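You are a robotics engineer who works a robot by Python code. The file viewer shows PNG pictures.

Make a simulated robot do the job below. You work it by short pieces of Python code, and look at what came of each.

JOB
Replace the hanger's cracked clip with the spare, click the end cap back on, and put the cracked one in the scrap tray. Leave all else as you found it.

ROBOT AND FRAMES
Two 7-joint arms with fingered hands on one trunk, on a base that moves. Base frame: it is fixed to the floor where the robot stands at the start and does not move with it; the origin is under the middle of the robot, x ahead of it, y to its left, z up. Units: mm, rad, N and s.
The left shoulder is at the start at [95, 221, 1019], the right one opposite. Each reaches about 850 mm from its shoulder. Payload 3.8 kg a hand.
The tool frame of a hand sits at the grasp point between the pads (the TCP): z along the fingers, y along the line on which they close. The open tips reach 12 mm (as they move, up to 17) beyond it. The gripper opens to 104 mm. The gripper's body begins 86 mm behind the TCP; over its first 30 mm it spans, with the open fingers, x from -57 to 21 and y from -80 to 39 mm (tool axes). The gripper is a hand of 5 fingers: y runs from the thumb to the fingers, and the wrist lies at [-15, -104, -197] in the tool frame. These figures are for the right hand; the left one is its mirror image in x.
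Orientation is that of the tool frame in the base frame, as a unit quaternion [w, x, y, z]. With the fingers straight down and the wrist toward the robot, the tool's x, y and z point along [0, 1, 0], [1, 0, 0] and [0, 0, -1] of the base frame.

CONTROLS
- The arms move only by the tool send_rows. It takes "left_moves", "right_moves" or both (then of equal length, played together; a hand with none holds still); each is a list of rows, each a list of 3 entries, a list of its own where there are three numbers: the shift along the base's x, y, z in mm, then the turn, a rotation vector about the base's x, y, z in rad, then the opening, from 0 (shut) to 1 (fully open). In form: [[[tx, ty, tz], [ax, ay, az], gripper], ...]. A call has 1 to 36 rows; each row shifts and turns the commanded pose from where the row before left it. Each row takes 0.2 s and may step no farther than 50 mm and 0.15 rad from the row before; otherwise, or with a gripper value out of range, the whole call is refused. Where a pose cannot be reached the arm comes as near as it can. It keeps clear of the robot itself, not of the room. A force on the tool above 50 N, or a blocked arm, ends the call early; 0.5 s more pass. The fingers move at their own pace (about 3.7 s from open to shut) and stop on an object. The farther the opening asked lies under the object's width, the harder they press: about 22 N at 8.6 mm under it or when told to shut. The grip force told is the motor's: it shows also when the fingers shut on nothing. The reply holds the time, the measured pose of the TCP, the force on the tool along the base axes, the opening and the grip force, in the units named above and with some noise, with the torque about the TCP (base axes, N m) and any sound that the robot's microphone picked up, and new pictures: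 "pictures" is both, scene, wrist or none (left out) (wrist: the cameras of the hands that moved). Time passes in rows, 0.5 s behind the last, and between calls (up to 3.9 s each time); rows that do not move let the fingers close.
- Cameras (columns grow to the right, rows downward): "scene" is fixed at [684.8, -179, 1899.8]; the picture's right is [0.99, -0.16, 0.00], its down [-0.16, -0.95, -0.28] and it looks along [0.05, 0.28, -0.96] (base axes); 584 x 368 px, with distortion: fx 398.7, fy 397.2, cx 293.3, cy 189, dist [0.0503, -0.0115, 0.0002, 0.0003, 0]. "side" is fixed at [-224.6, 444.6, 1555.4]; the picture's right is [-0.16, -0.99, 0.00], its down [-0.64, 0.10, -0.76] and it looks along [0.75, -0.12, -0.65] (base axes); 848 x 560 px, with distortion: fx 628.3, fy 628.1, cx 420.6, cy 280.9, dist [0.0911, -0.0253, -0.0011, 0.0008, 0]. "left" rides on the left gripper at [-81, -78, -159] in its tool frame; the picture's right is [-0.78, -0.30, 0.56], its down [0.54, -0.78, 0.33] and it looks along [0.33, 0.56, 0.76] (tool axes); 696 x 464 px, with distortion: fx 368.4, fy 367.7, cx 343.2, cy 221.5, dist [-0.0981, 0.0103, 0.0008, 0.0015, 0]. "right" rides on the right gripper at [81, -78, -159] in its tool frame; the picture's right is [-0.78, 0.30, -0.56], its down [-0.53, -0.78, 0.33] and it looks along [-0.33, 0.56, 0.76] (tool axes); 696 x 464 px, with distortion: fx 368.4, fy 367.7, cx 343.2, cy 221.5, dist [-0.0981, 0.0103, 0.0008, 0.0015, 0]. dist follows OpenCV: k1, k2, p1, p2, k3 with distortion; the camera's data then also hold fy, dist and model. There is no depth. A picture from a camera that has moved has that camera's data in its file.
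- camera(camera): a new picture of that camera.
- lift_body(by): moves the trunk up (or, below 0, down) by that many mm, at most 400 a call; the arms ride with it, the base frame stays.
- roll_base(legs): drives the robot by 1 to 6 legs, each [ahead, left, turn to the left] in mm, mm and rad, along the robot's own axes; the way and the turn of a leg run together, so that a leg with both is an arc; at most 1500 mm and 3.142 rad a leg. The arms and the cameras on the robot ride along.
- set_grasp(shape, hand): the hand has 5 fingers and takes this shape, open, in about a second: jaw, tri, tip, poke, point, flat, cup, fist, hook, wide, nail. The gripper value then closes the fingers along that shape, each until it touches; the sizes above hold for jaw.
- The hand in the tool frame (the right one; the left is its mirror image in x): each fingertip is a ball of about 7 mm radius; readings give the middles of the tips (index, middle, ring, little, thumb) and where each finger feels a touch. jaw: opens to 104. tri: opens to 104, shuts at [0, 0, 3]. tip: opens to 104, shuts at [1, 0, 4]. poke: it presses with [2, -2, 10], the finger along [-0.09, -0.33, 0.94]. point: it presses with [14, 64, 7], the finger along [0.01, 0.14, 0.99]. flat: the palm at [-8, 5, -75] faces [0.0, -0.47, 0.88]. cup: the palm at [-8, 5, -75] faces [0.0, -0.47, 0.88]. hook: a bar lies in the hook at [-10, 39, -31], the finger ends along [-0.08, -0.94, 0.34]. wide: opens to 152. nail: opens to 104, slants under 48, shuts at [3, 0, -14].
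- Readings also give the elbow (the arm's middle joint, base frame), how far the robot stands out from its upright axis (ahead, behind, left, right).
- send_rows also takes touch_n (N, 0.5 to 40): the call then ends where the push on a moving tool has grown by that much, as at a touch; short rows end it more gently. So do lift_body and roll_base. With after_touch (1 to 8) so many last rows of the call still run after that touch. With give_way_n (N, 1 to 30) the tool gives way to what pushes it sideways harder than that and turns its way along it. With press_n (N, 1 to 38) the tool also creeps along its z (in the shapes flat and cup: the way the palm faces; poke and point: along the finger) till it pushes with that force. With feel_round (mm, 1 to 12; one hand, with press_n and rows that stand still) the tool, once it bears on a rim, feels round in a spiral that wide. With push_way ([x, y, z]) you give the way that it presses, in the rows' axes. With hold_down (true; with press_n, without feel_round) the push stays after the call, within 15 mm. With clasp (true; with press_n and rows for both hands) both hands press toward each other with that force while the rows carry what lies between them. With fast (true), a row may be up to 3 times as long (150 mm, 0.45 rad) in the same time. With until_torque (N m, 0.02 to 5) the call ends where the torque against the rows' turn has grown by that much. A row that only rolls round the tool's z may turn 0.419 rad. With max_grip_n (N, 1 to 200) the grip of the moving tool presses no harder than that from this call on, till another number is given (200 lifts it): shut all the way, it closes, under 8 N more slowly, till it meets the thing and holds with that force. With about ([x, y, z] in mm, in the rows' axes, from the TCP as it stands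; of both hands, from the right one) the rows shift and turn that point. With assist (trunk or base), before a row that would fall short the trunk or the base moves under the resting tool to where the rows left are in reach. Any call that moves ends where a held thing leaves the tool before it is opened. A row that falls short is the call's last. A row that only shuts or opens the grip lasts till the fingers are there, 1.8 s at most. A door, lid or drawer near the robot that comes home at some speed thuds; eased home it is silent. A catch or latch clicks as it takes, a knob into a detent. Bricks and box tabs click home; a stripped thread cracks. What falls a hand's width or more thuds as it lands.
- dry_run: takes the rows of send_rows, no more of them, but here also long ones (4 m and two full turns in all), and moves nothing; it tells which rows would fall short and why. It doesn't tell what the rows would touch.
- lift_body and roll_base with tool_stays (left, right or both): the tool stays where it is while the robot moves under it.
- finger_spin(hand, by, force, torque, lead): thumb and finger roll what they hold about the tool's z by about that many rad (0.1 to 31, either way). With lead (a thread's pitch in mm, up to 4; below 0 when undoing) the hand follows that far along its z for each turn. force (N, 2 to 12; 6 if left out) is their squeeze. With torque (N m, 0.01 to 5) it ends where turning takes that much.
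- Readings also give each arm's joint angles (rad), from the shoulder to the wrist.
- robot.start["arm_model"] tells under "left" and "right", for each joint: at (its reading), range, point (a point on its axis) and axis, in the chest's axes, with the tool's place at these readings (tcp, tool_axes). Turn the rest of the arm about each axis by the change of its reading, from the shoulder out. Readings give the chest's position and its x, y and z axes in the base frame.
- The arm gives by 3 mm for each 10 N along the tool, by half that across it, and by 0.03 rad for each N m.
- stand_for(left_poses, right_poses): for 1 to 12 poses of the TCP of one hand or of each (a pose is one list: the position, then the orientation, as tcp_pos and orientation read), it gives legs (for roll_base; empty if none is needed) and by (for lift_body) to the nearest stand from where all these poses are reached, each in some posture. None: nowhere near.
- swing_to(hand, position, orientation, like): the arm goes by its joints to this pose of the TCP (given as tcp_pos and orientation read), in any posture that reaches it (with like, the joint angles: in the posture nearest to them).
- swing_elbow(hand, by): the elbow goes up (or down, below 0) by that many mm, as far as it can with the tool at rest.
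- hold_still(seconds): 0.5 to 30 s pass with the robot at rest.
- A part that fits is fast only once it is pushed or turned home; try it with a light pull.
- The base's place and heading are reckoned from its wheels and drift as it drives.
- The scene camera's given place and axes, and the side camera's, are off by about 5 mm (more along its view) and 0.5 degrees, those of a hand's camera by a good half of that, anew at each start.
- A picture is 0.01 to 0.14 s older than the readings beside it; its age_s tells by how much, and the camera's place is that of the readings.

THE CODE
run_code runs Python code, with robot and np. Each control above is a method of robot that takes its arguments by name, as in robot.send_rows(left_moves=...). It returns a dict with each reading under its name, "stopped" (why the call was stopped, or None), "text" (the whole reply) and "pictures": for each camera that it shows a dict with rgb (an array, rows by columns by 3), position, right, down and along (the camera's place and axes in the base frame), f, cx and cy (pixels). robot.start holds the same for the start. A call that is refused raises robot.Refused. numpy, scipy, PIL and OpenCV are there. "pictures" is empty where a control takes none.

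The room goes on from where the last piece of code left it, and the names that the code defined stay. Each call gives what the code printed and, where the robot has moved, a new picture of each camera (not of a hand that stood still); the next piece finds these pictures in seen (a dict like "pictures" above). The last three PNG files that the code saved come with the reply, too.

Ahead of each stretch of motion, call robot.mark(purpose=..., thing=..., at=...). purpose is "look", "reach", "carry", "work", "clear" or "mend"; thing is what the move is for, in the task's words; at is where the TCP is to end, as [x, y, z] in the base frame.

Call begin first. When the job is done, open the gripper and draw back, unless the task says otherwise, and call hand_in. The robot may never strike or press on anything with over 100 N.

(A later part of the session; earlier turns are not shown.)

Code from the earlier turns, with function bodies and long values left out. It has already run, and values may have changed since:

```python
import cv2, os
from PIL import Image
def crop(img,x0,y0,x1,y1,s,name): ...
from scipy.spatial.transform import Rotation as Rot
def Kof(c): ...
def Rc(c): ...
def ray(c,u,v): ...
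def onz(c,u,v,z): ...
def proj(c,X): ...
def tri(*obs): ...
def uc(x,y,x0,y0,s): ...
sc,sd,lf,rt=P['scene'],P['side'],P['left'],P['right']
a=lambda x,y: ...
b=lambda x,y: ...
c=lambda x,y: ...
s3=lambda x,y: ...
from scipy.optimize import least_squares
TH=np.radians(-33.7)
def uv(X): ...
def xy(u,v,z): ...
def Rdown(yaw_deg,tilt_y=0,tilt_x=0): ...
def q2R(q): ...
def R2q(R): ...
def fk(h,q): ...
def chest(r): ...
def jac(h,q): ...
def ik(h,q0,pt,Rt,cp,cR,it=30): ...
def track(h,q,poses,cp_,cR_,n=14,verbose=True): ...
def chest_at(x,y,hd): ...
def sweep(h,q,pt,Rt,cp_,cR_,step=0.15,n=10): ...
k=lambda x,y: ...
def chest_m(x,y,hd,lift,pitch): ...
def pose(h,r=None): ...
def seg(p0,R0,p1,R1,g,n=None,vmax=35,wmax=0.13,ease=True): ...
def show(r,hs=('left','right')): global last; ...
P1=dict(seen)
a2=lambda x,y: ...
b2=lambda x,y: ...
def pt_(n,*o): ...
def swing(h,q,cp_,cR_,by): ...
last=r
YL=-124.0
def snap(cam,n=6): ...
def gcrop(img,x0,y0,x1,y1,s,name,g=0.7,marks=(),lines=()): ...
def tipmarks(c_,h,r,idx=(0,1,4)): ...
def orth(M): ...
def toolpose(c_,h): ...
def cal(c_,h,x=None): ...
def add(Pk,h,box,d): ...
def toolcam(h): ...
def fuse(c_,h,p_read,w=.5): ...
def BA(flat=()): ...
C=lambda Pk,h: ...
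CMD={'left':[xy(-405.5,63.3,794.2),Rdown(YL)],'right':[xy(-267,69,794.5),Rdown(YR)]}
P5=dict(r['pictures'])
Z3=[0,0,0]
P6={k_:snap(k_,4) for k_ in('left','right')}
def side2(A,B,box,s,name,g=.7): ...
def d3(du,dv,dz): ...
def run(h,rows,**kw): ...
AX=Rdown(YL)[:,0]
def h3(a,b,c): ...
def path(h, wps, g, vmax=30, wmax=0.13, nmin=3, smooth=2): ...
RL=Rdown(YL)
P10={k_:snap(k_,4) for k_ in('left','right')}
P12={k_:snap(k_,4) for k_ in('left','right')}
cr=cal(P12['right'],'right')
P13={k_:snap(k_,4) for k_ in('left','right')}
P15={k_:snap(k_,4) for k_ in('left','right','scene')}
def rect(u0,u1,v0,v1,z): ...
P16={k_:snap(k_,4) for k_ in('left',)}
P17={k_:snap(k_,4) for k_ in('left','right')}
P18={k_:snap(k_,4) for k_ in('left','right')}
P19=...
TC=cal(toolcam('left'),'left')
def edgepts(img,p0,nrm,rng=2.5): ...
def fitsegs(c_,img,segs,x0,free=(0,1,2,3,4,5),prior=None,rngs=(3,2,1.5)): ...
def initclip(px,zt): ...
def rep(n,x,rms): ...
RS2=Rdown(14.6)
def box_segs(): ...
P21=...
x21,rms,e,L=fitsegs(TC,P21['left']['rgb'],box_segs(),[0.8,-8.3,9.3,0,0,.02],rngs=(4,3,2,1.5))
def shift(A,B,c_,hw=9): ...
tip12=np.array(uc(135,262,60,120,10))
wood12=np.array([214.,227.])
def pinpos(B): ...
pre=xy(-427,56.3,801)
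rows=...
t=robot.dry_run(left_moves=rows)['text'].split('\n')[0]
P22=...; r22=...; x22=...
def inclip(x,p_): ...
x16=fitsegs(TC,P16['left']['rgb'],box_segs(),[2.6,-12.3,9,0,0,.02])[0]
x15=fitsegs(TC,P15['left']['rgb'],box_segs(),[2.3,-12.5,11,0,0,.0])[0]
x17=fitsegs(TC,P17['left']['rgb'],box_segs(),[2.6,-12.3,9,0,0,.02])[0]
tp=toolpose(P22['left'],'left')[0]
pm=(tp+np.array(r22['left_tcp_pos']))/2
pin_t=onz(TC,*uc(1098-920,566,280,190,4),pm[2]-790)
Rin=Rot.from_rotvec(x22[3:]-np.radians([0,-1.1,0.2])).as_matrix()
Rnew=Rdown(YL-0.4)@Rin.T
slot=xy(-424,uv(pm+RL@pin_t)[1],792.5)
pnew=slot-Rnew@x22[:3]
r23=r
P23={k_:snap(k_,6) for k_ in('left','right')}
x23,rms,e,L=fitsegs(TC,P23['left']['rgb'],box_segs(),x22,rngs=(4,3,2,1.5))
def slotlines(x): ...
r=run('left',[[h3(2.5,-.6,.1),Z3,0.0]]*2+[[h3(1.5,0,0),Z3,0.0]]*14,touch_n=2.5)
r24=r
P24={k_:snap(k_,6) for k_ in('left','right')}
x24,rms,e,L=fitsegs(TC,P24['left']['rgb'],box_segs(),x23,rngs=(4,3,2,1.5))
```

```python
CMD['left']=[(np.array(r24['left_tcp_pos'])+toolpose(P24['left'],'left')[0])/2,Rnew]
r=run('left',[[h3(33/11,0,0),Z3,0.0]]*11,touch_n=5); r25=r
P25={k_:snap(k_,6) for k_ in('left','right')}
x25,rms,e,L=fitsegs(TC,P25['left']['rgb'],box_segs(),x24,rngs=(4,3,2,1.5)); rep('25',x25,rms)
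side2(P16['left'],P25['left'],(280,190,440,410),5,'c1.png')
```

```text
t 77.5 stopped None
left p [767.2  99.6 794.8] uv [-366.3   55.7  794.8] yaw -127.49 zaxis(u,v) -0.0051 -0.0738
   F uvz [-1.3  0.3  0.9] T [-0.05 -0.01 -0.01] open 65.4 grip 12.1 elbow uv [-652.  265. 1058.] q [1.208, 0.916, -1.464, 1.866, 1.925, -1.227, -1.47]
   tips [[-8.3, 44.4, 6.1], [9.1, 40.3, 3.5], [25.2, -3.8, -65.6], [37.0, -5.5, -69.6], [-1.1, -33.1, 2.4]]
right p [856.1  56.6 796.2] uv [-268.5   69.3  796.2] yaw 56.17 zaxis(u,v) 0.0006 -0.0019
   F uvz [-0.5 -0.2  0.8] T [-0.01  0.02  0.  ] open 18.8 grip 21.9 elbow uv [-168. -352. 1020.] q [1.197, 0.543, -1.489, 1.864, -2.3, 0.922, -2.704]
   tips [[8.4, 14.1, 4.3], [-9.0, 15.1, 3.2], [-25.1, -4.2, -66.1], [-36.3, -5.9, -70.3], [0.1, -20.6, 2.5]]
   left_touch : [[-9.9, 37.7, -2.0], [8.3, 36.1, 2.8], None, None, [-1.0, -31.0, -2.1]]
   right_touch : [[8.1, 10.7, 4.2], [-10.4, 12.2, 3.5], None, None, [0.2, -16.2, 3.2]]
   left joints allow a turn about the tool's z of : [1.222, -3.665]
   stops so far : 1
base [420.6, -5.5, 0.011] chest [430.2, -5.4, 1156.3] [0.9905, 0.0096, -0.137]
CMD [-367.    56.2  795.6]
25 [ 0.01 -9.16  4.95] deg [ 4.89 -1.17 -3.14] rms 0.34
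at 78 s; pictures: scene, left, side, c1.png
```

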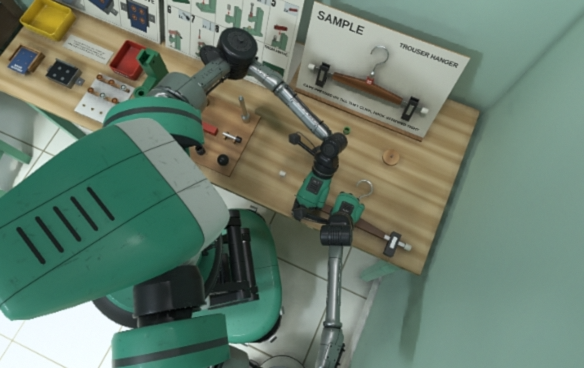

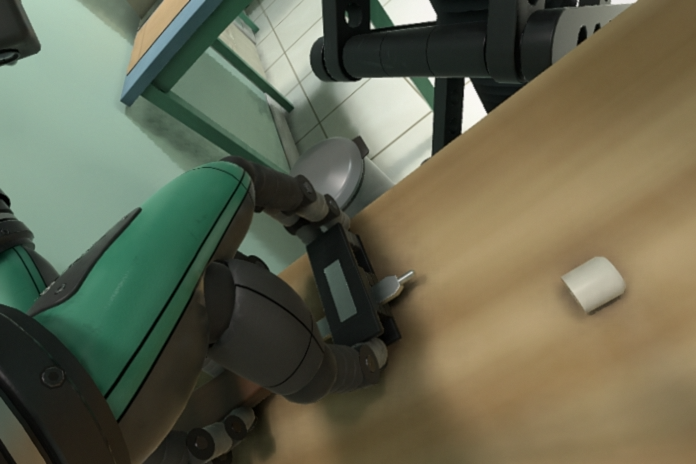

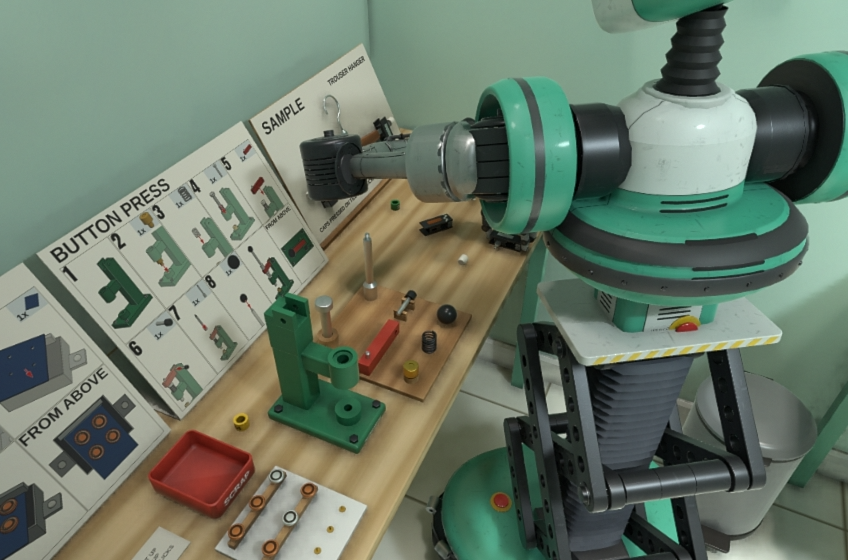

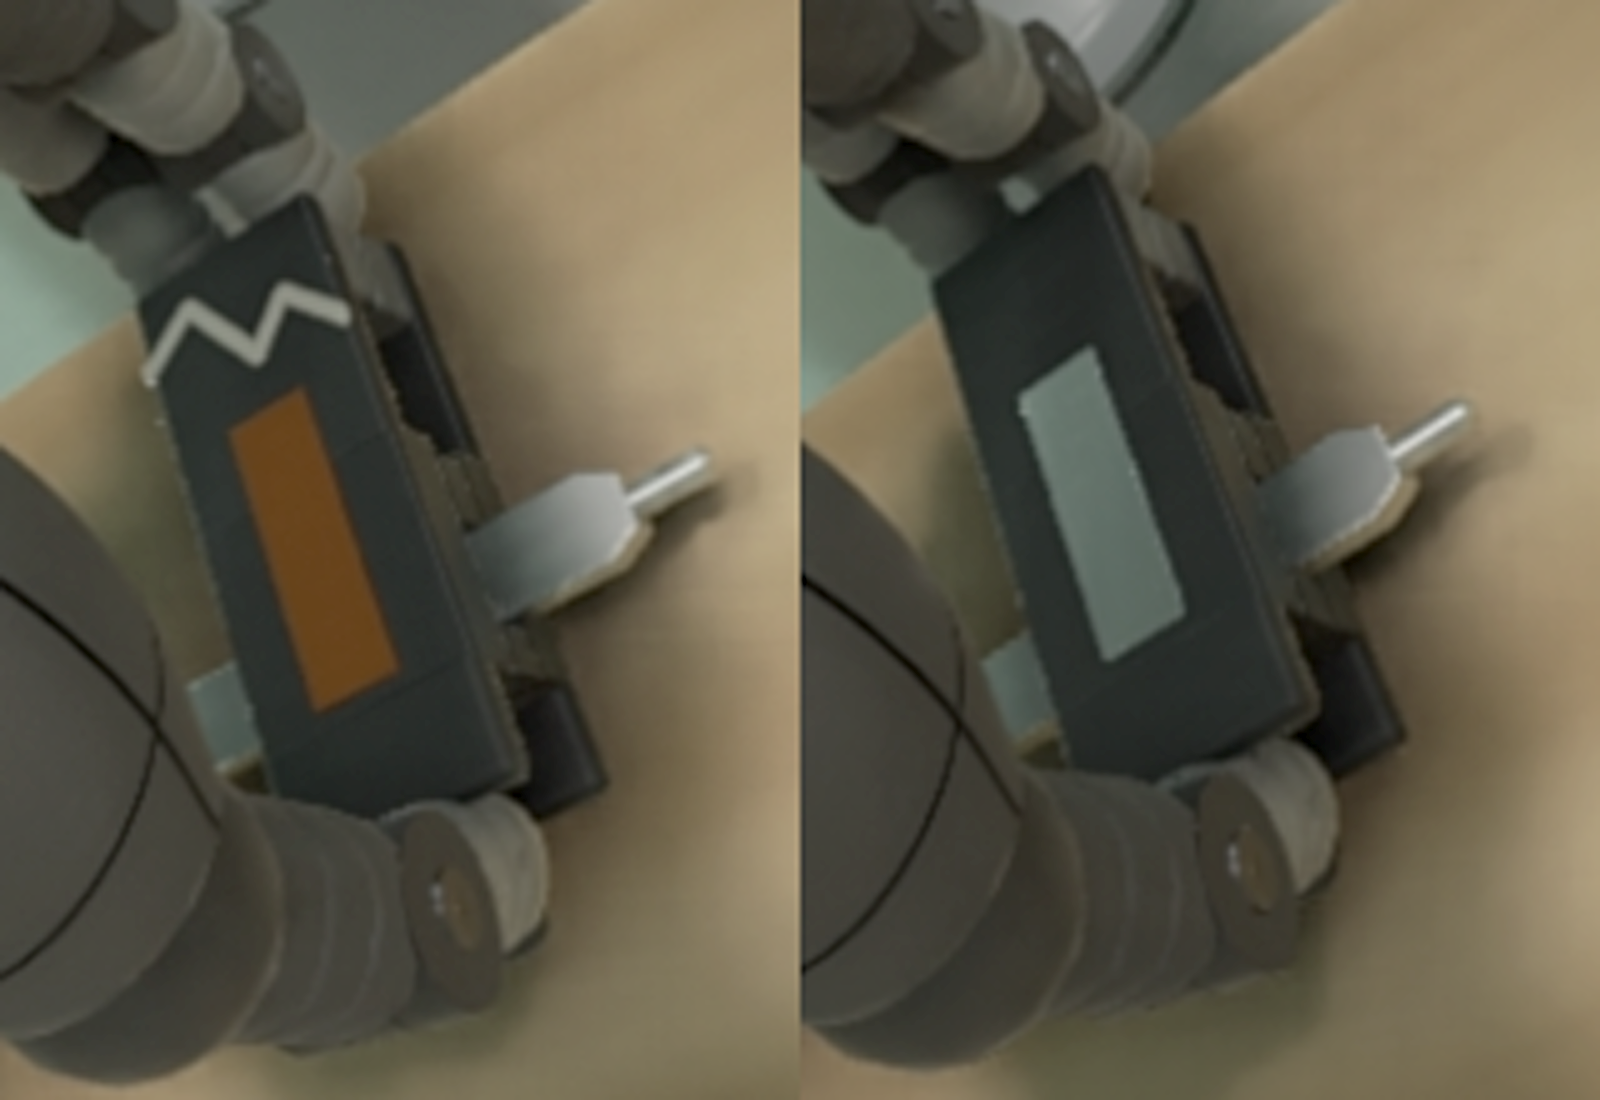

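```python
from scipy.spatial import ConvexHull
CAPD=np.array([8.,16.,1.,0.3])   # radius, length, chamfer at the shut end, at the mouth
def axis_of(x): return np.array([np.cos(x[4])*np.cos(x[3]),np.cos(x[4])*np.sin(x[3]),np.sin(x[4])])
def cappts(x,D_,n=72):
    a_=axis_of(x); b_=np.cross([0,0,1.],a_); b_/=np.linalg.norm(b_); c_=np.cross(a_,b_); t=np.linspace(0,2*np.pi,n,endpoint=False); ring=np.cos(t)[:,None]*b_+np.sin(t)[:,None]*c_
    Rr,Lc,c1,c2=D_
    return np.concatenate([x[:3]+s*a_+rr*ring for s,rr in[(-Lc/2,Rr-c1),(-Lc/2+c1,Rr),(Lc/2-c2,Rr),(Lc/2,Rr-c2)]])
def outline(c_,x,D_,m=90):
    q=proj(c_,cappts(x,D_)); H=q[ConvexHull(q).vertices]; H=np.r_[H,H[:1]]; s=np.r_[0,np.cumsum(np.linalg.norm(np.diff(H,axis=0),axis=1))]
    f=lambda t:np.c_[np.interp(t%s[-1],s,H[:,0]),np.interp(t%s[-1],s,H[:,1])]; t=np.linspace(0,s[-1],m,endpoint=False)
    d=f(t+.5)-f(t-.5); d/=np.linalg.norm(d,axis=1)[:,None]; return f(t),np.c_[d[:,1],-d[:,0]],H
def fitcap(c_,img,x0,free=(0,1,2,3,4),dims=False,keep=None,prior=None,rngs=(4,3,2,1.5),xp=None):
    x=np.r_[np.array(x0,float),CAPD]; free=list(free)+([5,6,7] if dims else []); xp=np.array(x0 if xp is None else xp,float)
    for rg in rngs:
        p0,n_,H=outline(c_,x[:5],x[5:])
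        if keep is not None: m=keep(p0,n_); p0,n_=p0[m],n_[m]
        e,w=edgepts(img,p0,n_,rg)
        def res(y):
            xx=x.copy(); xx[free]=y; q=proj(c_,cappts(xx[:5],xx[5:])); rr=((q@n_.T).max(0)-(e*n_).sum(1))/.25
            return np.r_[rr,(xx[:5]-xp)/prior] if prior is not None else rr
        s=least_squares(res,x[free],loss='soft_l1',diff_step=None,x_scale='jac'); x[free]=s.x
    return x,np.sqrt(np.mean(s.fun**2))*.25,e,[outline(c_,x[:5],x[5:])[2]]
for n,Pk,px in[('12',P12,(342,301)),('13',P13,(349,303)),('17',P17,(467,379)),('22',P22,(463,364)),('24',P24,(516,328)),('25',P25,(594,284))]:
    c_=cal(Pk['left'],'left'); x,rms,e,L=fitcap(c_,c_['rgb'],[*onz(c_,*px,787.7),TH,0],free=(0,1,3),dims=True)
    print(n,np.round(uv(x[:3]),1),'yaw %.1f'%np.degrees(x[3]),x[5:],'rms %.2f'%rms)
gcrop(c_['rgb'],550,245,640,325,10,'c1.png',marks=e,lines=L)
robot.mark(purpose="clear",thing="spare clip",at=xy(-425,58,806).tolist())
r=run('left',[[Z3,Z3,0.86]])
if not r['stopped']:
    robot.mark(purpose="reach",thing="end cap",at=xy(-467,111,793).tolist())
    rows=path('left',[(xy(-370,55,800),Rdown(YL-2.5,0,-3)),(xy(-420,57,808),RL),(xy(-445,80,817),RL),(xy(-467,111,817),RL)],1.0,vmax=20,wmax=.03)
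    r=run('left',rows)
    if not r['stopped']:
        r=robot.set_grasp(shape='tip',hand='left'); show(r); r26=r
        P26={k_:snap(k_,6) for k_ in('left','right')}
        Image.fromarray(P26['right']['rgb']).save('c2.png')
```

```text
12 [-462.   112.9  787.7] yaw -36.3 [ 8.037 17.389  1.893  0.3  ] rms 0.19
13 [-462.7  112.5  787.7] yaw -37.5 [ 8.007 17.404  1.959  0.3  ] rms 0.18
17 [-461.1  111.7  787.7] yaw -35.4 [ 7.949 14.562  0.     0.3  ] rms 0.46
22 [-461.6  112.1  787.7] yaw -35.2 [ 8.024 14.697  0.     0.3  ] rms 0.49
24 [-461.1  111.7  787.7] yaw -35.9 [ 8.023 16.949  1.49   0.3  ] rms 0.23
25 [-463.4  111.4  787.7] yaw -35.8 [ 7.996 16.421  1.891  0.3  ] rms 0.28
t 79.0 stopped None
left p [767.2  99.4 794.4] uv [-366.2   55.6  794.4] yaw -127.49 zaxis(u,v) -0.0032 -0.0733
   F uvz [-0.2  0.8  0.2] T [-0.02  0.02  0.01] open 93.5 grip 0.1 elbow uv [-652.  265. 1058.] q [1.208, 0.916, -1.466, 1.866, 1.923, -1.225, -1.468]
   tips [[-7.2, 55.6, 3.8], [8.8, 50.7, 3.5], [25.3, -5.5, -56.9], [35.6, -8.3, -63.3], [0.6, -53.5, 2.5]]
right p [856.1  56.6 796.2] uv [-268.5   69.3  796.2] yaw 56.17 zaxis(u,v) 0.0006 -0.0019
   F uvz [-0.1  0.1 -0.1] T [0.02 0.01 0.03] open 18.8 grip 22.0 elbow uv [-168. -352. 1020.] q [1.197, 0.543, -1.489, 1.864, -2.3, 0.922, -2.704]
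   tips [[8.4, 14.1, 4.3], [-9.0, 15.1, 3.2], [-25.1, -4.2, -66.1], [-36.3, -5.9, -70.3], [0.1, -20.6, 2.5]]
   left_mean force : [0.01, -0.07, 1.06]
   right_mean force : [0.08, 0.12, -0.36]
   right_touch : [[7.8, 9.9, 3.3], [-9.9, 12.1, 2.8], None, None, [-0.5, -16.4, 2.9]]
   left joints allow a turn about the tool's z of : [1.222, -3.665]
   stops so far : 1
base [420.6, -5.5, 0.011] chest [430.3, -5.4, 1156.3] [0.9905, 0.0096, -0.137]
CMD [-367.    56.2  795.6]
t 81.3 stopped None
left p [713.1 200.7 814.7] uv [-467.4  109.8  814.7] yaw -123.83 zaxis(u,v) 0.0000 0.0000
   F uvz [-0.6 -0.3 -0.8] T [-0.02 -0.02  0.01] open 94.3 grip 0.1 elbow uv [-768.  262. 1104.] q [1.164, 1.332, -1.431, 2.145, 1.918, -1.222, -1.531]
   tips [[-9.0, 57.3, 2.9], [9.0, 57.7, 3.8], [24.8, -6.2, -56.3], [36.4, -8.3, -61.8], [0.5, -58.8, 1.2]]
right p [856.1  56.5 796.2] uv [-268.4   69.2  796.2] yaw 56.17 zaxis(u,v) 0.0006 -0.0019
   F uvz [ 1.5 -0.6  0.9] T [-0.02  0.01  0.  ] open 18.8 grip 21.6 elbow uv [-168. -352. 1020.] q [1.197, 0.543, -1.489, 1.864, -2.3, 0.922, -2.702]
   tips [[8.4, 14.1, 4.3], [-9.0, 15.1, 3.2], [-25.1, -4.2, -66.1], [-36.3, -5.9, -70.3], [-0.9, -20.2, 2.0]]
   right_touch : [[8.2, 9.4, 3.9], [-9.9, 11.8, 2.9], None, None, [-1.1, -16.2, 3.2]]
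   left joints allow a turn about the tool's z of : [2.443, -1.222]
   stops so far : 1
base [420.6, -5.5, 0.011] chest [430.2, -5.4, 1156.3] [0.9905, 0.0095, -0.137]
CMD [-467.  111.  817.]
t 82.2 stopped None
left p [713.4 200.6 814.5] uv [-467.1  109.9  814.5] yaw -123.83 zaxis(u,v) -0.0019 -0.0006
   F uvz [-0.1 -0.3  0.9] T [-0.01  0.01 -0.05] open 96.9 grip 0.1 elbow uv [-765.  265. 1101.] q [1.164, 1.33, -1.431, 2.143, 1.916, -1.222, -1.529]
   tips [[-1.2, 59.5, 1.8], [10.0, -4.1, -44.8], [24.8, -6.2, -56.3], [36.4, -8.3, -61.8], [0.5, -58.8, 1.2]]
right p [856.1  56.6 796.2] uv [-268.5   69.3  796.2] yaw 56.17 zaxis(u,v) 0.0006 -0.0019
   F uvz [-0.5  0.2  0.3] T [-0.01  0.02  0.  ] open 18.8 grip 22.5 elbow uv [-168. -352. 1020.] q [1.197, 0.541, -1.489, 1.864, -2.3, 0.922, -2.702]
   tips [[8.4, 14.1, 4.3], [-9.0, 15.1, 3.2], [-25.1, -4.2, -66.1], [-36.3, -5.9, -70.3], [-0.9, -20.2, 2.0]]
   right_touch : [[8.7, 10.5, 3.9], [-10.1, 12.6, 2.7], None, None, [-0.8, -15.8, 2.1]]
   stops so far : 1
base [420.6, -5.5, 0.011] chest [430.3, -5.4, 1156.3] [0.9905, 0.0095, -0.137]
at 83 s; pictures: scene, left, side, c1.png, c2.png
```

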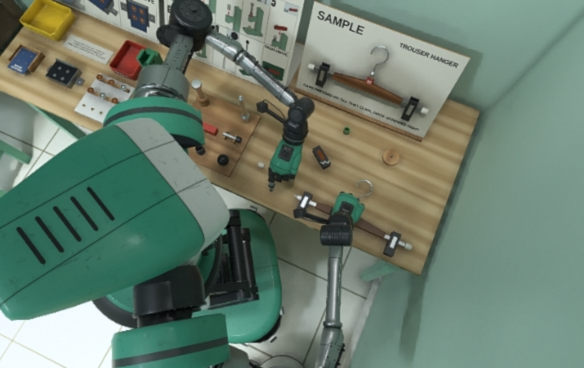

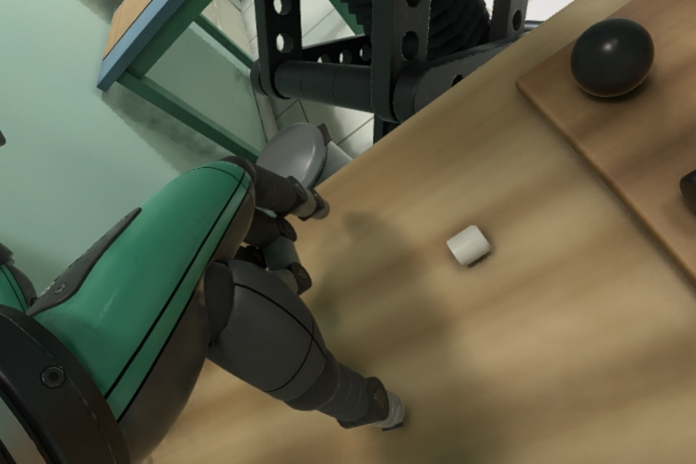

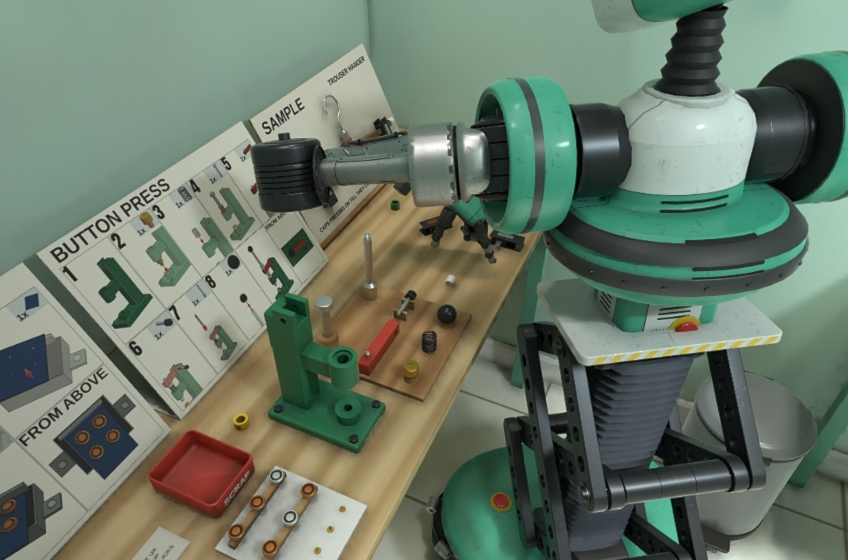

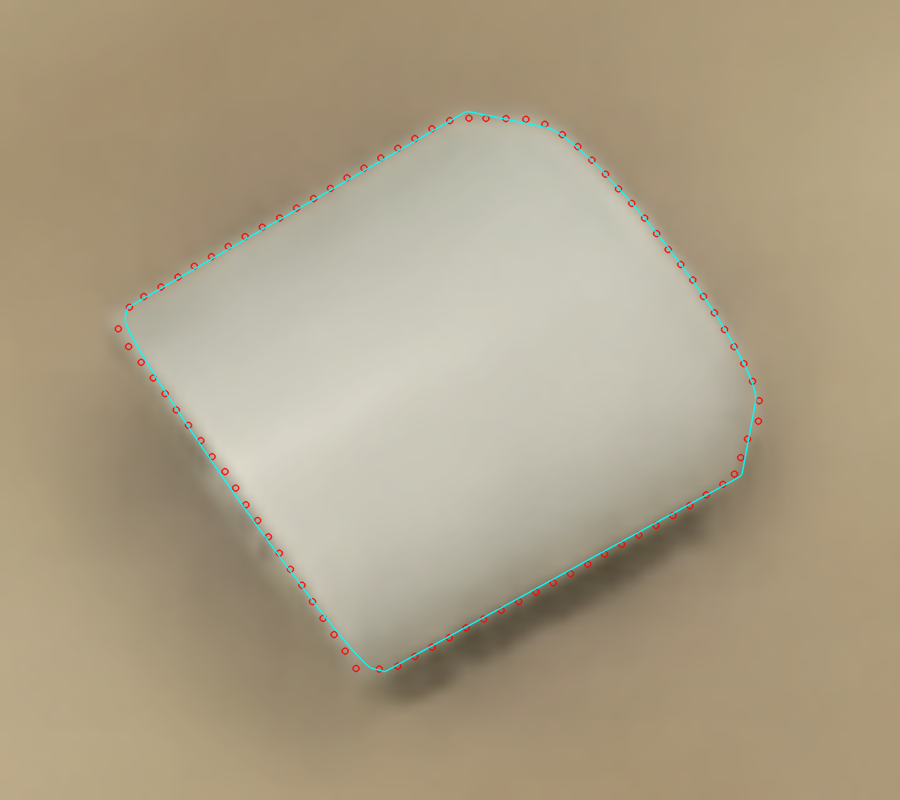

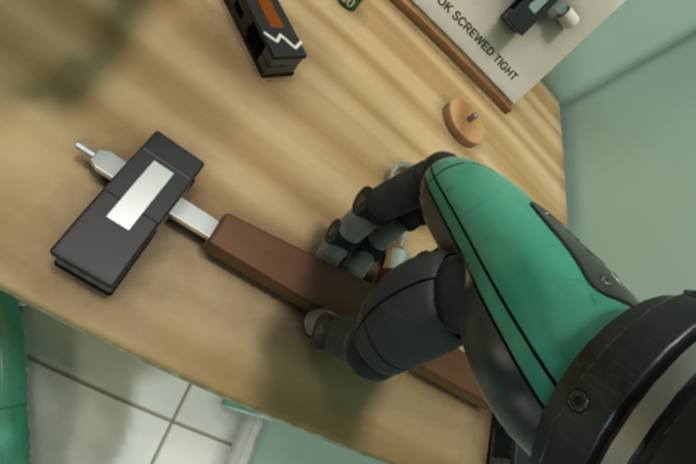

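```python
P27={k_:snap(k_,8) for k_ in('left','side','scene')}
CAPD=np.array([8.,17.,1.7,0.05])
c_=cal(P27['left'],'left')
for a0 in (TH-.1,TH-.1+np.pi):
    x,rms,e,L=fitcap(c_,c_['rgb'],[*onz(c_,468,245,787.7),a0,0],free=(0,1,3)); print(np.round(uv(x[:3]),1),'yaw %.1f'%np.degrees(x[3]),'rms %.2f'%rms)
side2(P26['left'],P27['left'],(433,210,503,280),12,'c1.png',g=1)
gcrop(P27['side']['rgb'],425,255,475,305,16,'c2.png',g=1)
gcrop(seen['side']['rgb'],425,255,475,305,16,'c3.png',g=1)
```

```text
[-531.5  110.5  787.7] yaw -32.9 rms 0.51
[-531.3  110.5  787.7] yaw 147.3 rms 0.53
at 87 s; pictures: c1.png, c2.png, c3.png
```

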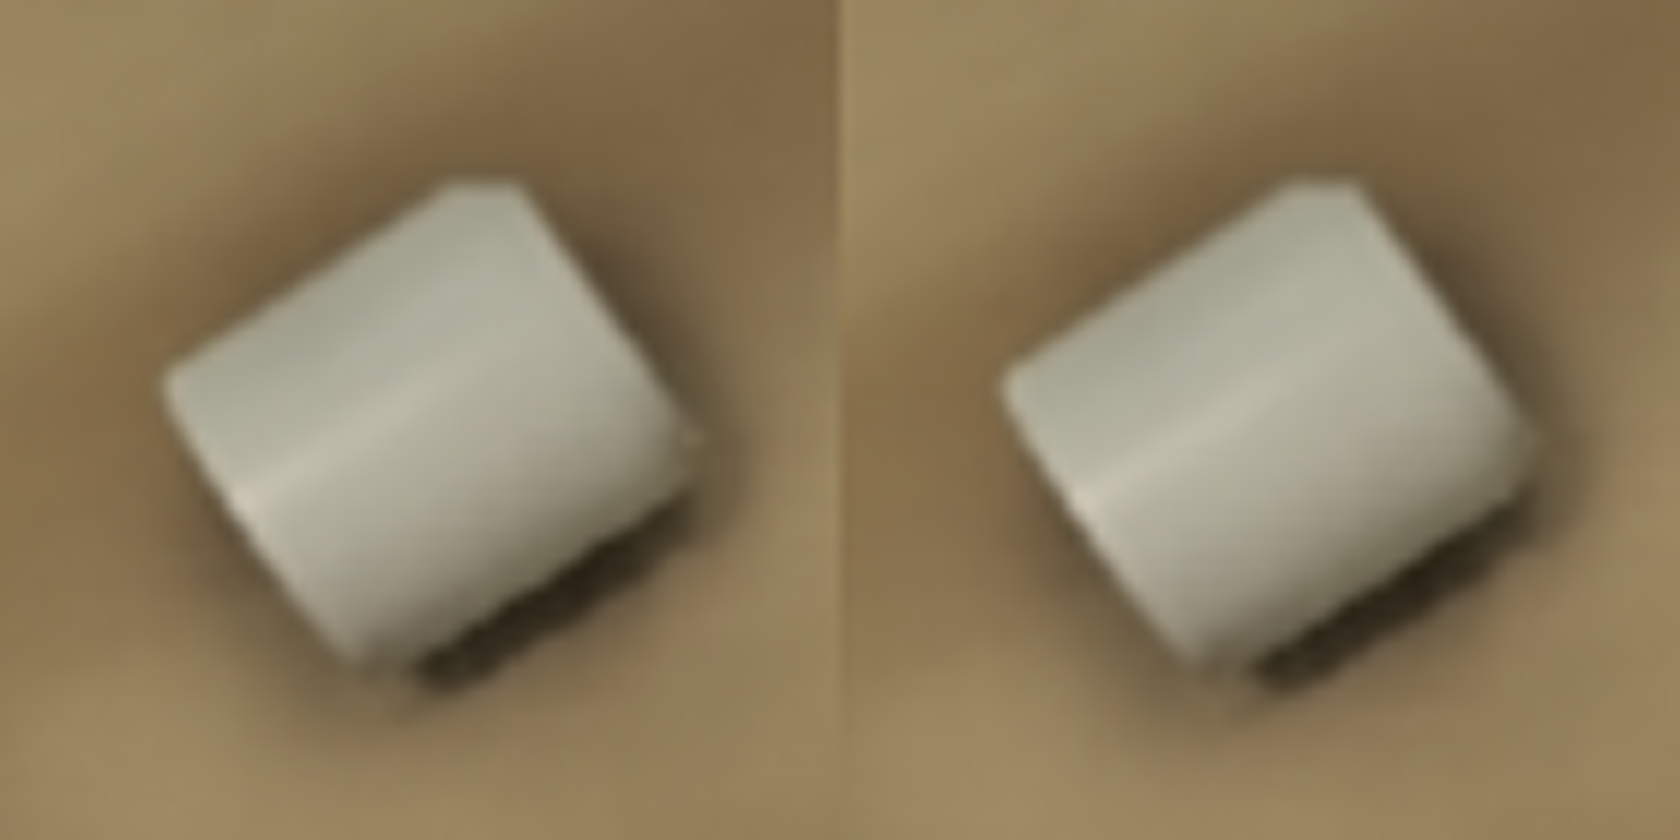

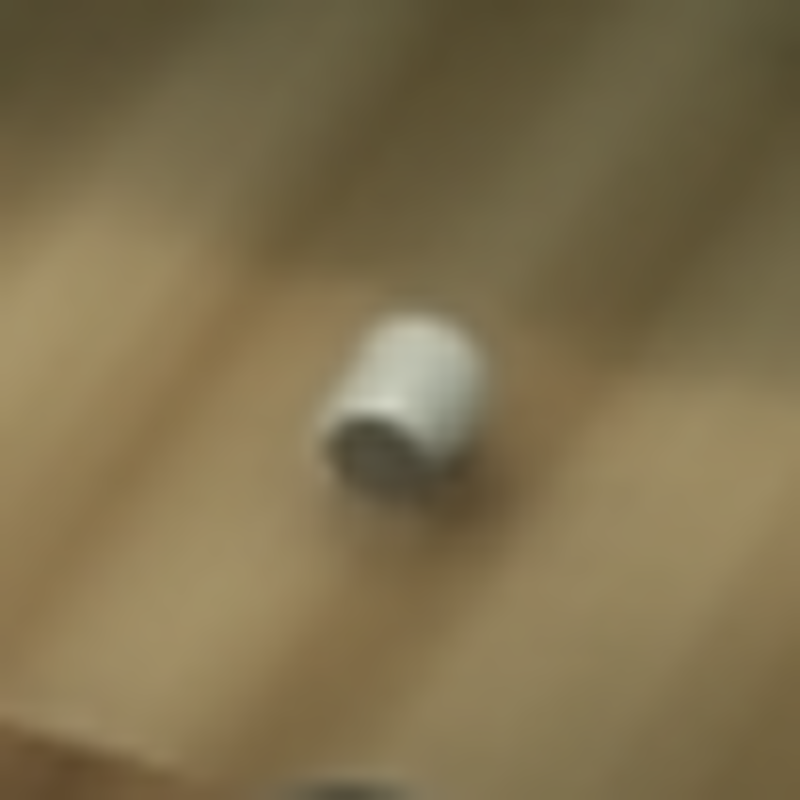

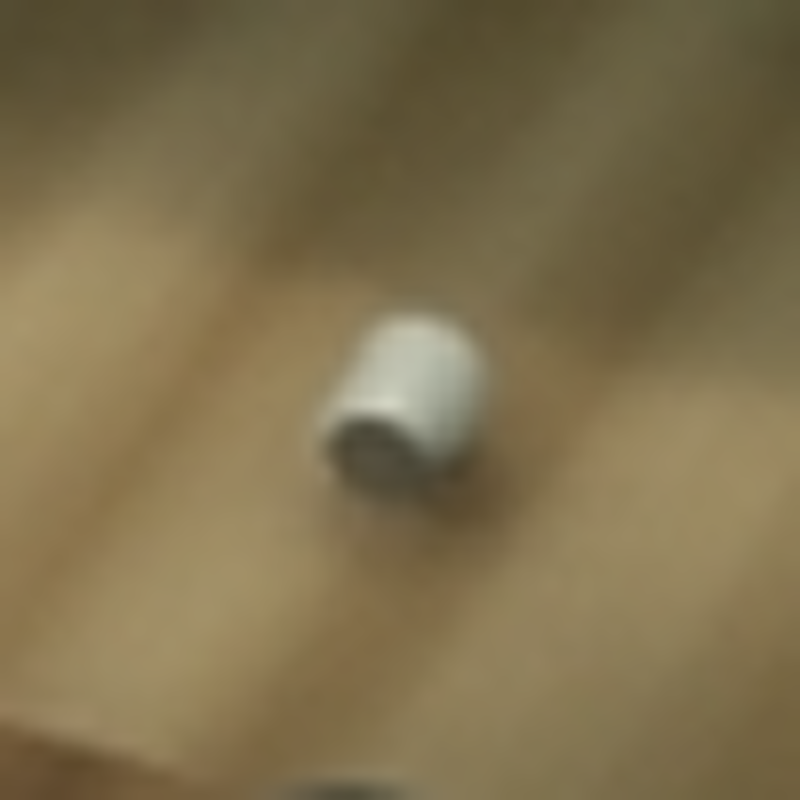

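```python
x,rms,e,L=fitcap(c_,c_['rgb'],[*onz(c_,468,245,787.7),TH-.05,0],free=(0,1,3),dims=True); print(np.round(uv(x[:3]),1),'yaw %.1f'%np.degrees(x[3]),x[5:],'rms %.2f'%rms)
gcrop(c_['rgb'],433,210,503,280,12,'c1.png',marks=e,lines=L)
TP,err=tri((cal(P1['right'],'right'),428,15),s3(723,290),(sd,367,234)); print(uv(TP),err)
TP2,err=tri((cal(P1['right'],'right'),428,15),(sd,367,234)); print(uv(TP2),err)
TP2,err=tri((cal(P1['right'],'right'),428,15),s3(723,290)); print(uv(TP2),err)
for n,Pk,px in[('5',P5,(347,295)),('6',P6,(346,295)),('12',P12,(342,301))]:
    x,rms,e,L=fitcap(TC,Pk['left']['rgb'],[*onz(TC,*px,4.0),0,0],free=(0,1,3),dims=True); print(n,x,rms)
gcrop(P12['left']['rgb'],305,265,380,340,12,'c2.png',marks=e,lines=L)
gcrop(P27['scene']['rgb'],225,80,315,180,10,'c3.png',g=.8,marks=proj(sc,[P27['left']['position']]))
```

```text
[-531.5  110.5  787.7] yaw -30.9 [ 8.036 16.948  2.03   0.05 ] rms 0.31
[-635.745  225.714  928.235] [2.2, 5.5, 6.9]
[-631.204  234.919  924.62 ] [2.2, 2.2]
[-635.45   219.292  929.117] [0.1, 0.1]
5 [ 1.397 -0.859  4.    -0.021  0.     8.198 17.509  2.053  0.05 ] 0.1138372123022505
6 [ 2.158 -0.374  4.     0.028  0.     8.211 17.389  1.915  0.05 ] 0.23820935106839777
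12 [ 5.626 -1.723  4.     0.046  0.     8.022 17.203  1.871  0.05 ] 0.23670796436400568
at 87 s; pictures: c1.png, c2.png, c3.png
```

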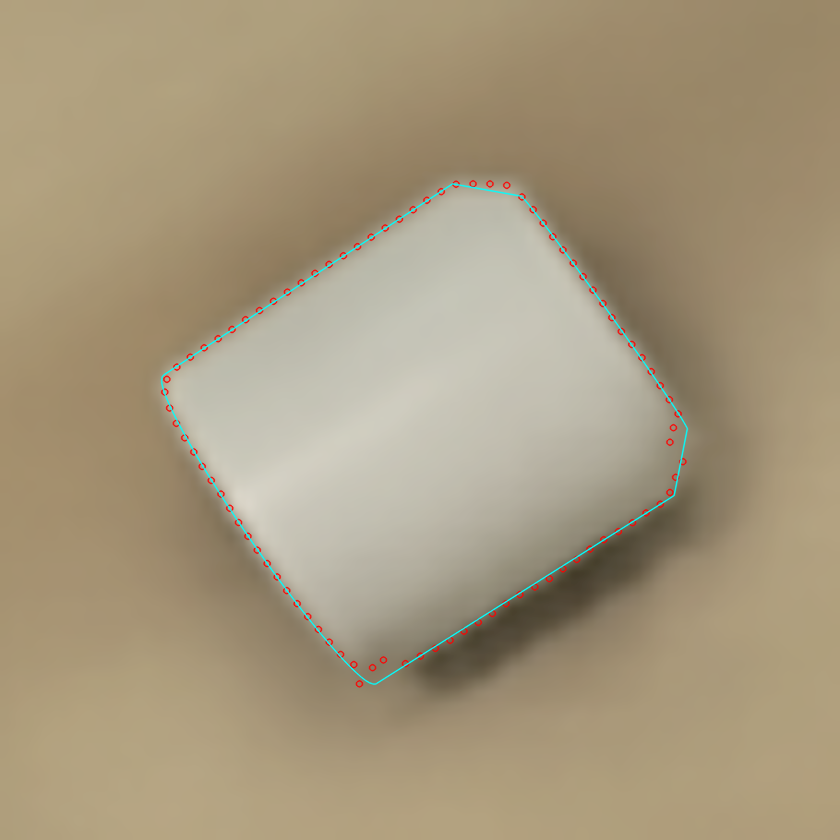

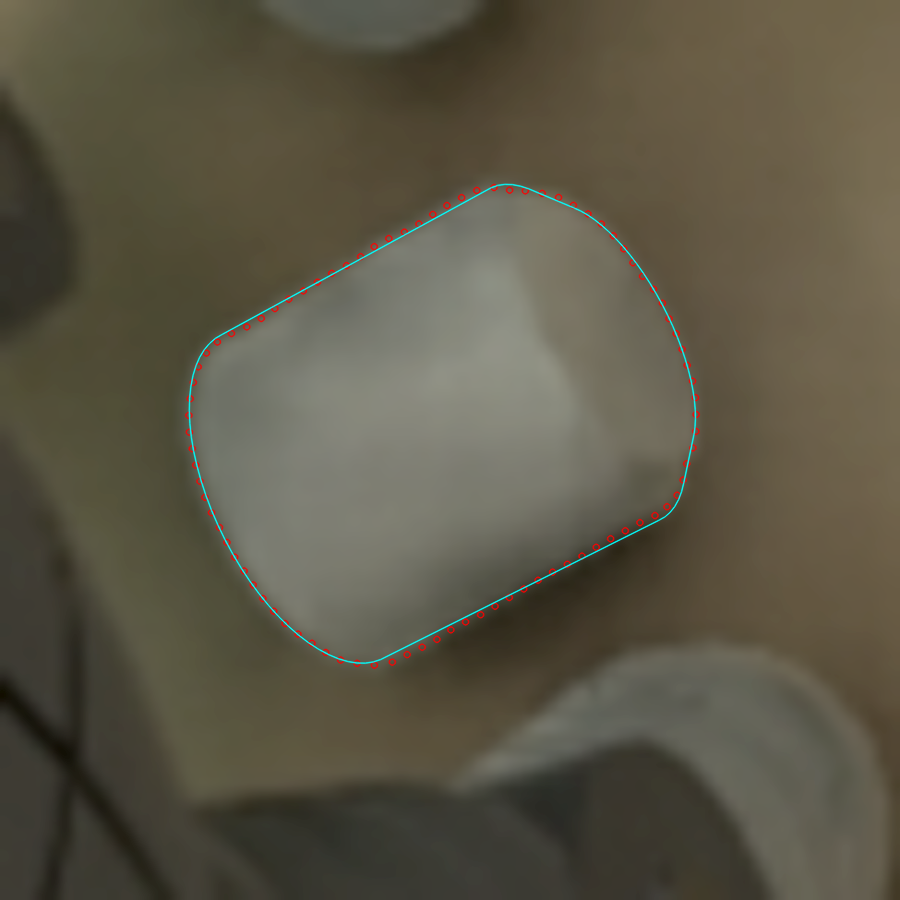

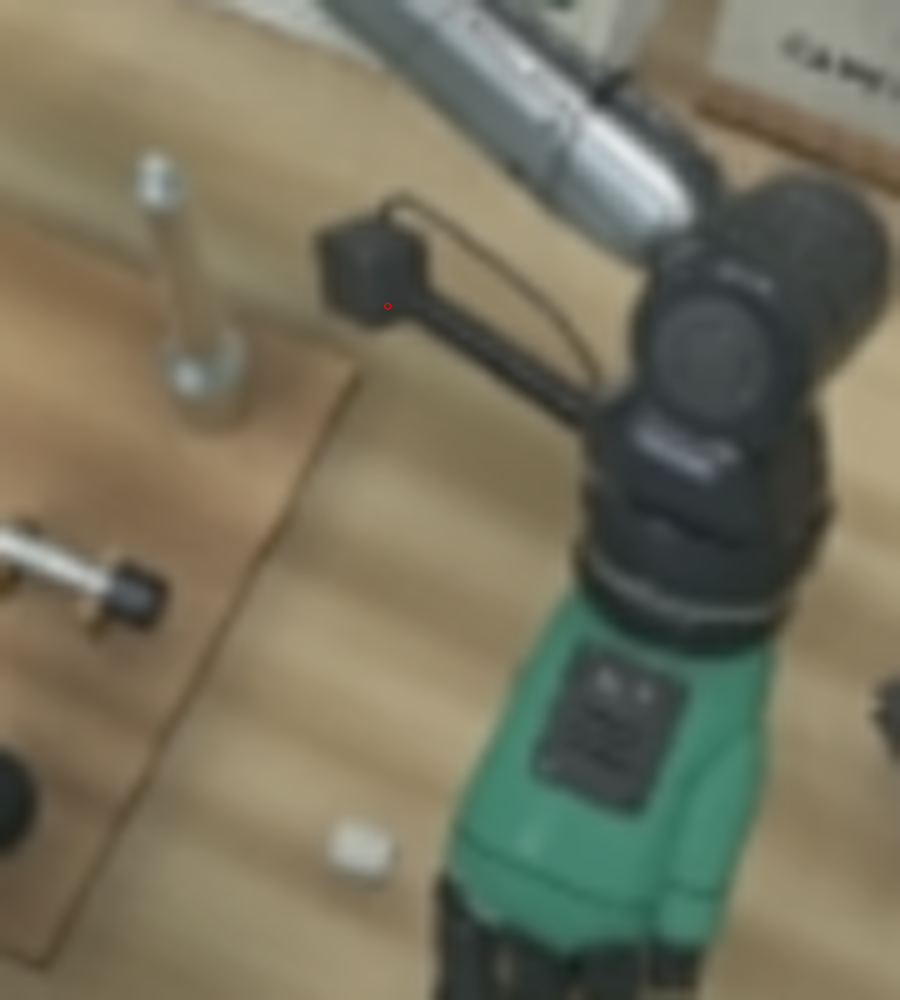

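```python
CAPD=np.array([8.02,17.1,1.95,0.05])
CMD['left']=[(np.array(r26['left_tcp_pos'])+toolpose(P27['left'],'left')[0])/2,RL]; print(uv(toolpose(P27['left'],'left')[0]))
capc=xy(-531.5,110.5,787.7)+(CMD['left'][0]-toolpose(P27['left'],'left')[0])*[1,1,0]
RK=Rdown(-121.3); g=capc+RK[:,0]*1.0; g[2]=797
robot.mark(purpose="reach",thing="end cap",at=[g[0],g[1],792.5])
rows=path('left',[(g+d3(12,0,17),RK),(g+d3(2,0,10),RK),(g,RK)],32/104,vmax=8)
t=robot.dry_run(left_moves=rows)['text'].split('\n')[0]; print(t,len(rows))
track('left',last['left_joint angles'],[('cap',g,RK)],*chest(last))
if 'every row' in t:
    r=run('left',rows); r28=r
    P28={k_:snap(k_,6) for k_ in('left',)}
    x,rms,e,L=fitcap(TC,P28['left']['rgb'],[-1,0,9.3,0,0],free=(0,1,3),rngs=(6,4,3,2,1.5)); print(x,rms,uv(toolpose(P28['left'],'left')[0]))
    gcrop(P28['left']['rgb'],300,235,400,365,8,'c1.png',marks=e,lines=L)
```

```text
[-468.779  109.137  813.758]
every row is in reach 11
 l cap     err 0/0 q [ 1.09  1.54 -1.49  2.25  1.91 -1.12 -1.64] elbow uv [-817.  245. 1131.] umax -769 zmin 1105
t 89.2 stopped None
left p [662.6 235.8 800.3] uv [-528.9  111.   800.3] yaw -121.21 zaxis(u,v) -0.0019 -0.0006
   F uvz [-0.5  0.2  0.2] T [0.   0.   0.01] open 30.3 grip 0.1 elbow uv [-815.  242. 1131.] q [1.075, 1.545, -1.468, 2.262, 1.908, -1.124, -1.635]
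   tips [[0.1, 23.1, 3.9], [7.7, -4.0, -46.2], [24.7, -7.0, -54.8], [36.4, -8.3, -61.8], [0.2, -24.0, 2.8]]
right p [856.1  56.6 796.2] uv [-268.5   69.3  796.2] yaw 56.17 zaxis(u,v) 0.0006 -0.0019
   F uvz [-1.3 -0.2  0.6] T [ 0.01  0.01 -0.02] open 18.8 grip 22.0 elbow uv [-168. -352. 1020.] q [1.197, 0.543, -1.489, 1.864, -2.3, 0.922, -2.704]
   tips [[8.4, 14.1, 4.3], [-9.0, 15.1, 3.2], [-25.1, -4.2, -66.1], [-36.3, -5.9, -70.3], [0.1, -19.7, 2.2]]
   right_touch : [[8.0, 9.7, 4.6], [-10.0, 11.2, 2.4], None, None, [0.1, -16.0, 2.3]]
   left joints allow a turn about the tool's z of : [2.618, -1.047]
   stops so far : 1
base [420.6, -5.5, 0.011] chest [430.2, -5.3, 1156.3] [0.9905, 0.0095, -0.137]
CMD [-529.6  110.9  797. ]
[-2.632 -0.978  9.3   -0.002  0.     8.02  17.1    1.95   0.05 ] 0.2835677123664191 [-529.696  110.795  798.34 ]
at 89 s; pictures: scene, left, side, c1.png
```

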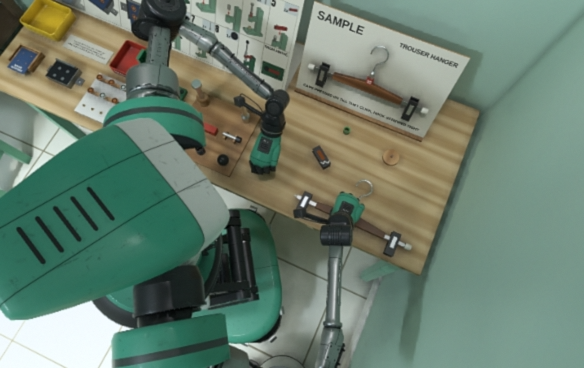

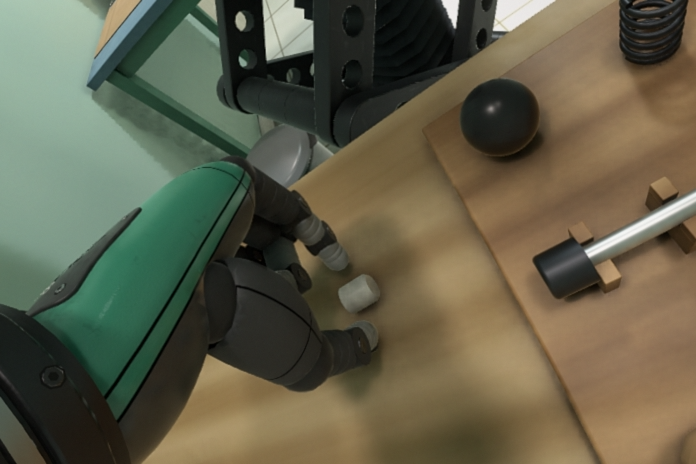

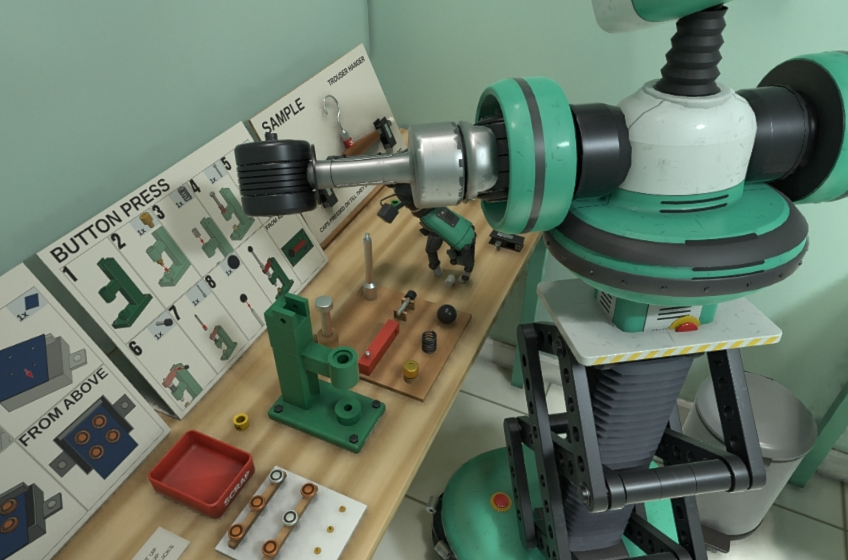

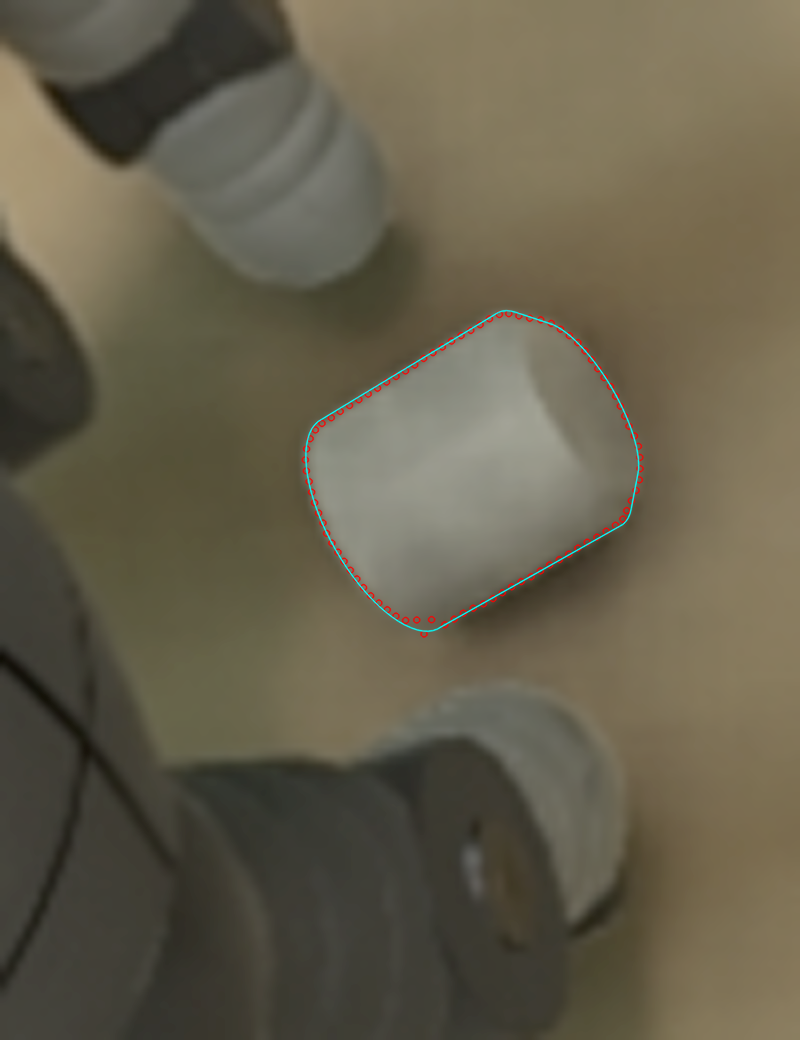

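```python
g30=32/104
rows=[[(RK[:,0]*-.7+[0,0,-2]).tolist(),Z3,g30]]*2+[[[0,0,-.7],Z3,g30]]*9+[[[0,0,.5],Z3,g30]]
r=run('left',rows,touch_n=1.5,after_touch=1); r29=r
P29={k_:snap(k_,6) for k_ in('left',)}
x29,rms,e,L=fitcap(TC,P29['left']['rgb'],[0,0,4.5,0,0],free=(0,1,3),rngs=(6,4,3,2,1.5)); print(x29,rms,uv(toolpose(P29['left'],'left')[0]))
gcrop(P29['left']['rgb'],300,235,400,365,8,'c1.png',marks=e,lines=L)
```

```text
t 91.8 stopped None
left p [661.4 237.4 792.4] uv [-530.8  111.7  792.4] yaw -121.21 zaxis(u,v) -0.0019 -0.0006
   F uvz [ 0.8  0.6 -0.2] T [-0.02 -0.01 -0.01] open 31.9 grip 0.1 elbow uv [-820.  245. 1130.] q [1.063, 1.543, -1.475, 2.251, 1.901, -1.112, -1.648]
   tips [[0.1, 23.1, 3.9], [7.7, -4.0, -46.2], [24.7, -7.0, -54.8], [36.4, -8.3, -61.8], [0.2, -24.0, 2.8]]
right p [856.1  56.7 796.2] uv [-268.5   69.4  796.2] yaw 56.17 zaxis(u,v) 0.0006 -0.0019
   F uvz [ 0.2 -0.3 -0.2] T [-0.02 -0.   -0.01] open 18.8 grip 21.9 elbow uv [-168. -352. 1020.] q [1.197, 0.543, -1.489, 1.864, -2.3, 0.922, -2.704]
   tips [[8.4, 14.1, 4.3], [-9.0, 15.1, 3.2], [-25.1, -4.2, -66.1], [-36.3, -5.9, -70.3], [0.1, -19.7, 2.2]]
   right_touch : [[7.6, 9.8, 4.0], [-9.9, 11.9, 2.4], None, None, [0.6, -15.9, 2.9]]
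   left joints allow a turn about the tool's z of : [2.618, -1.047]
   a touch in row 8; it went on from row 12 : 
   stops so far : 1
base [420.6, -5.5, 0.011] chest [430.3, -5.4, 1156.3] [0.9905, 0.0096, -0.1371]
CMD [-531.   110.9  787.2]
[-0.103  0.384  4.5    0.03   0.     8.02  17.1    1.95   0.05 ] 0.23120408606968817 [-531.779  111.541  791.656]
at 92 s; pictures: scene, left, side, c1.png
```

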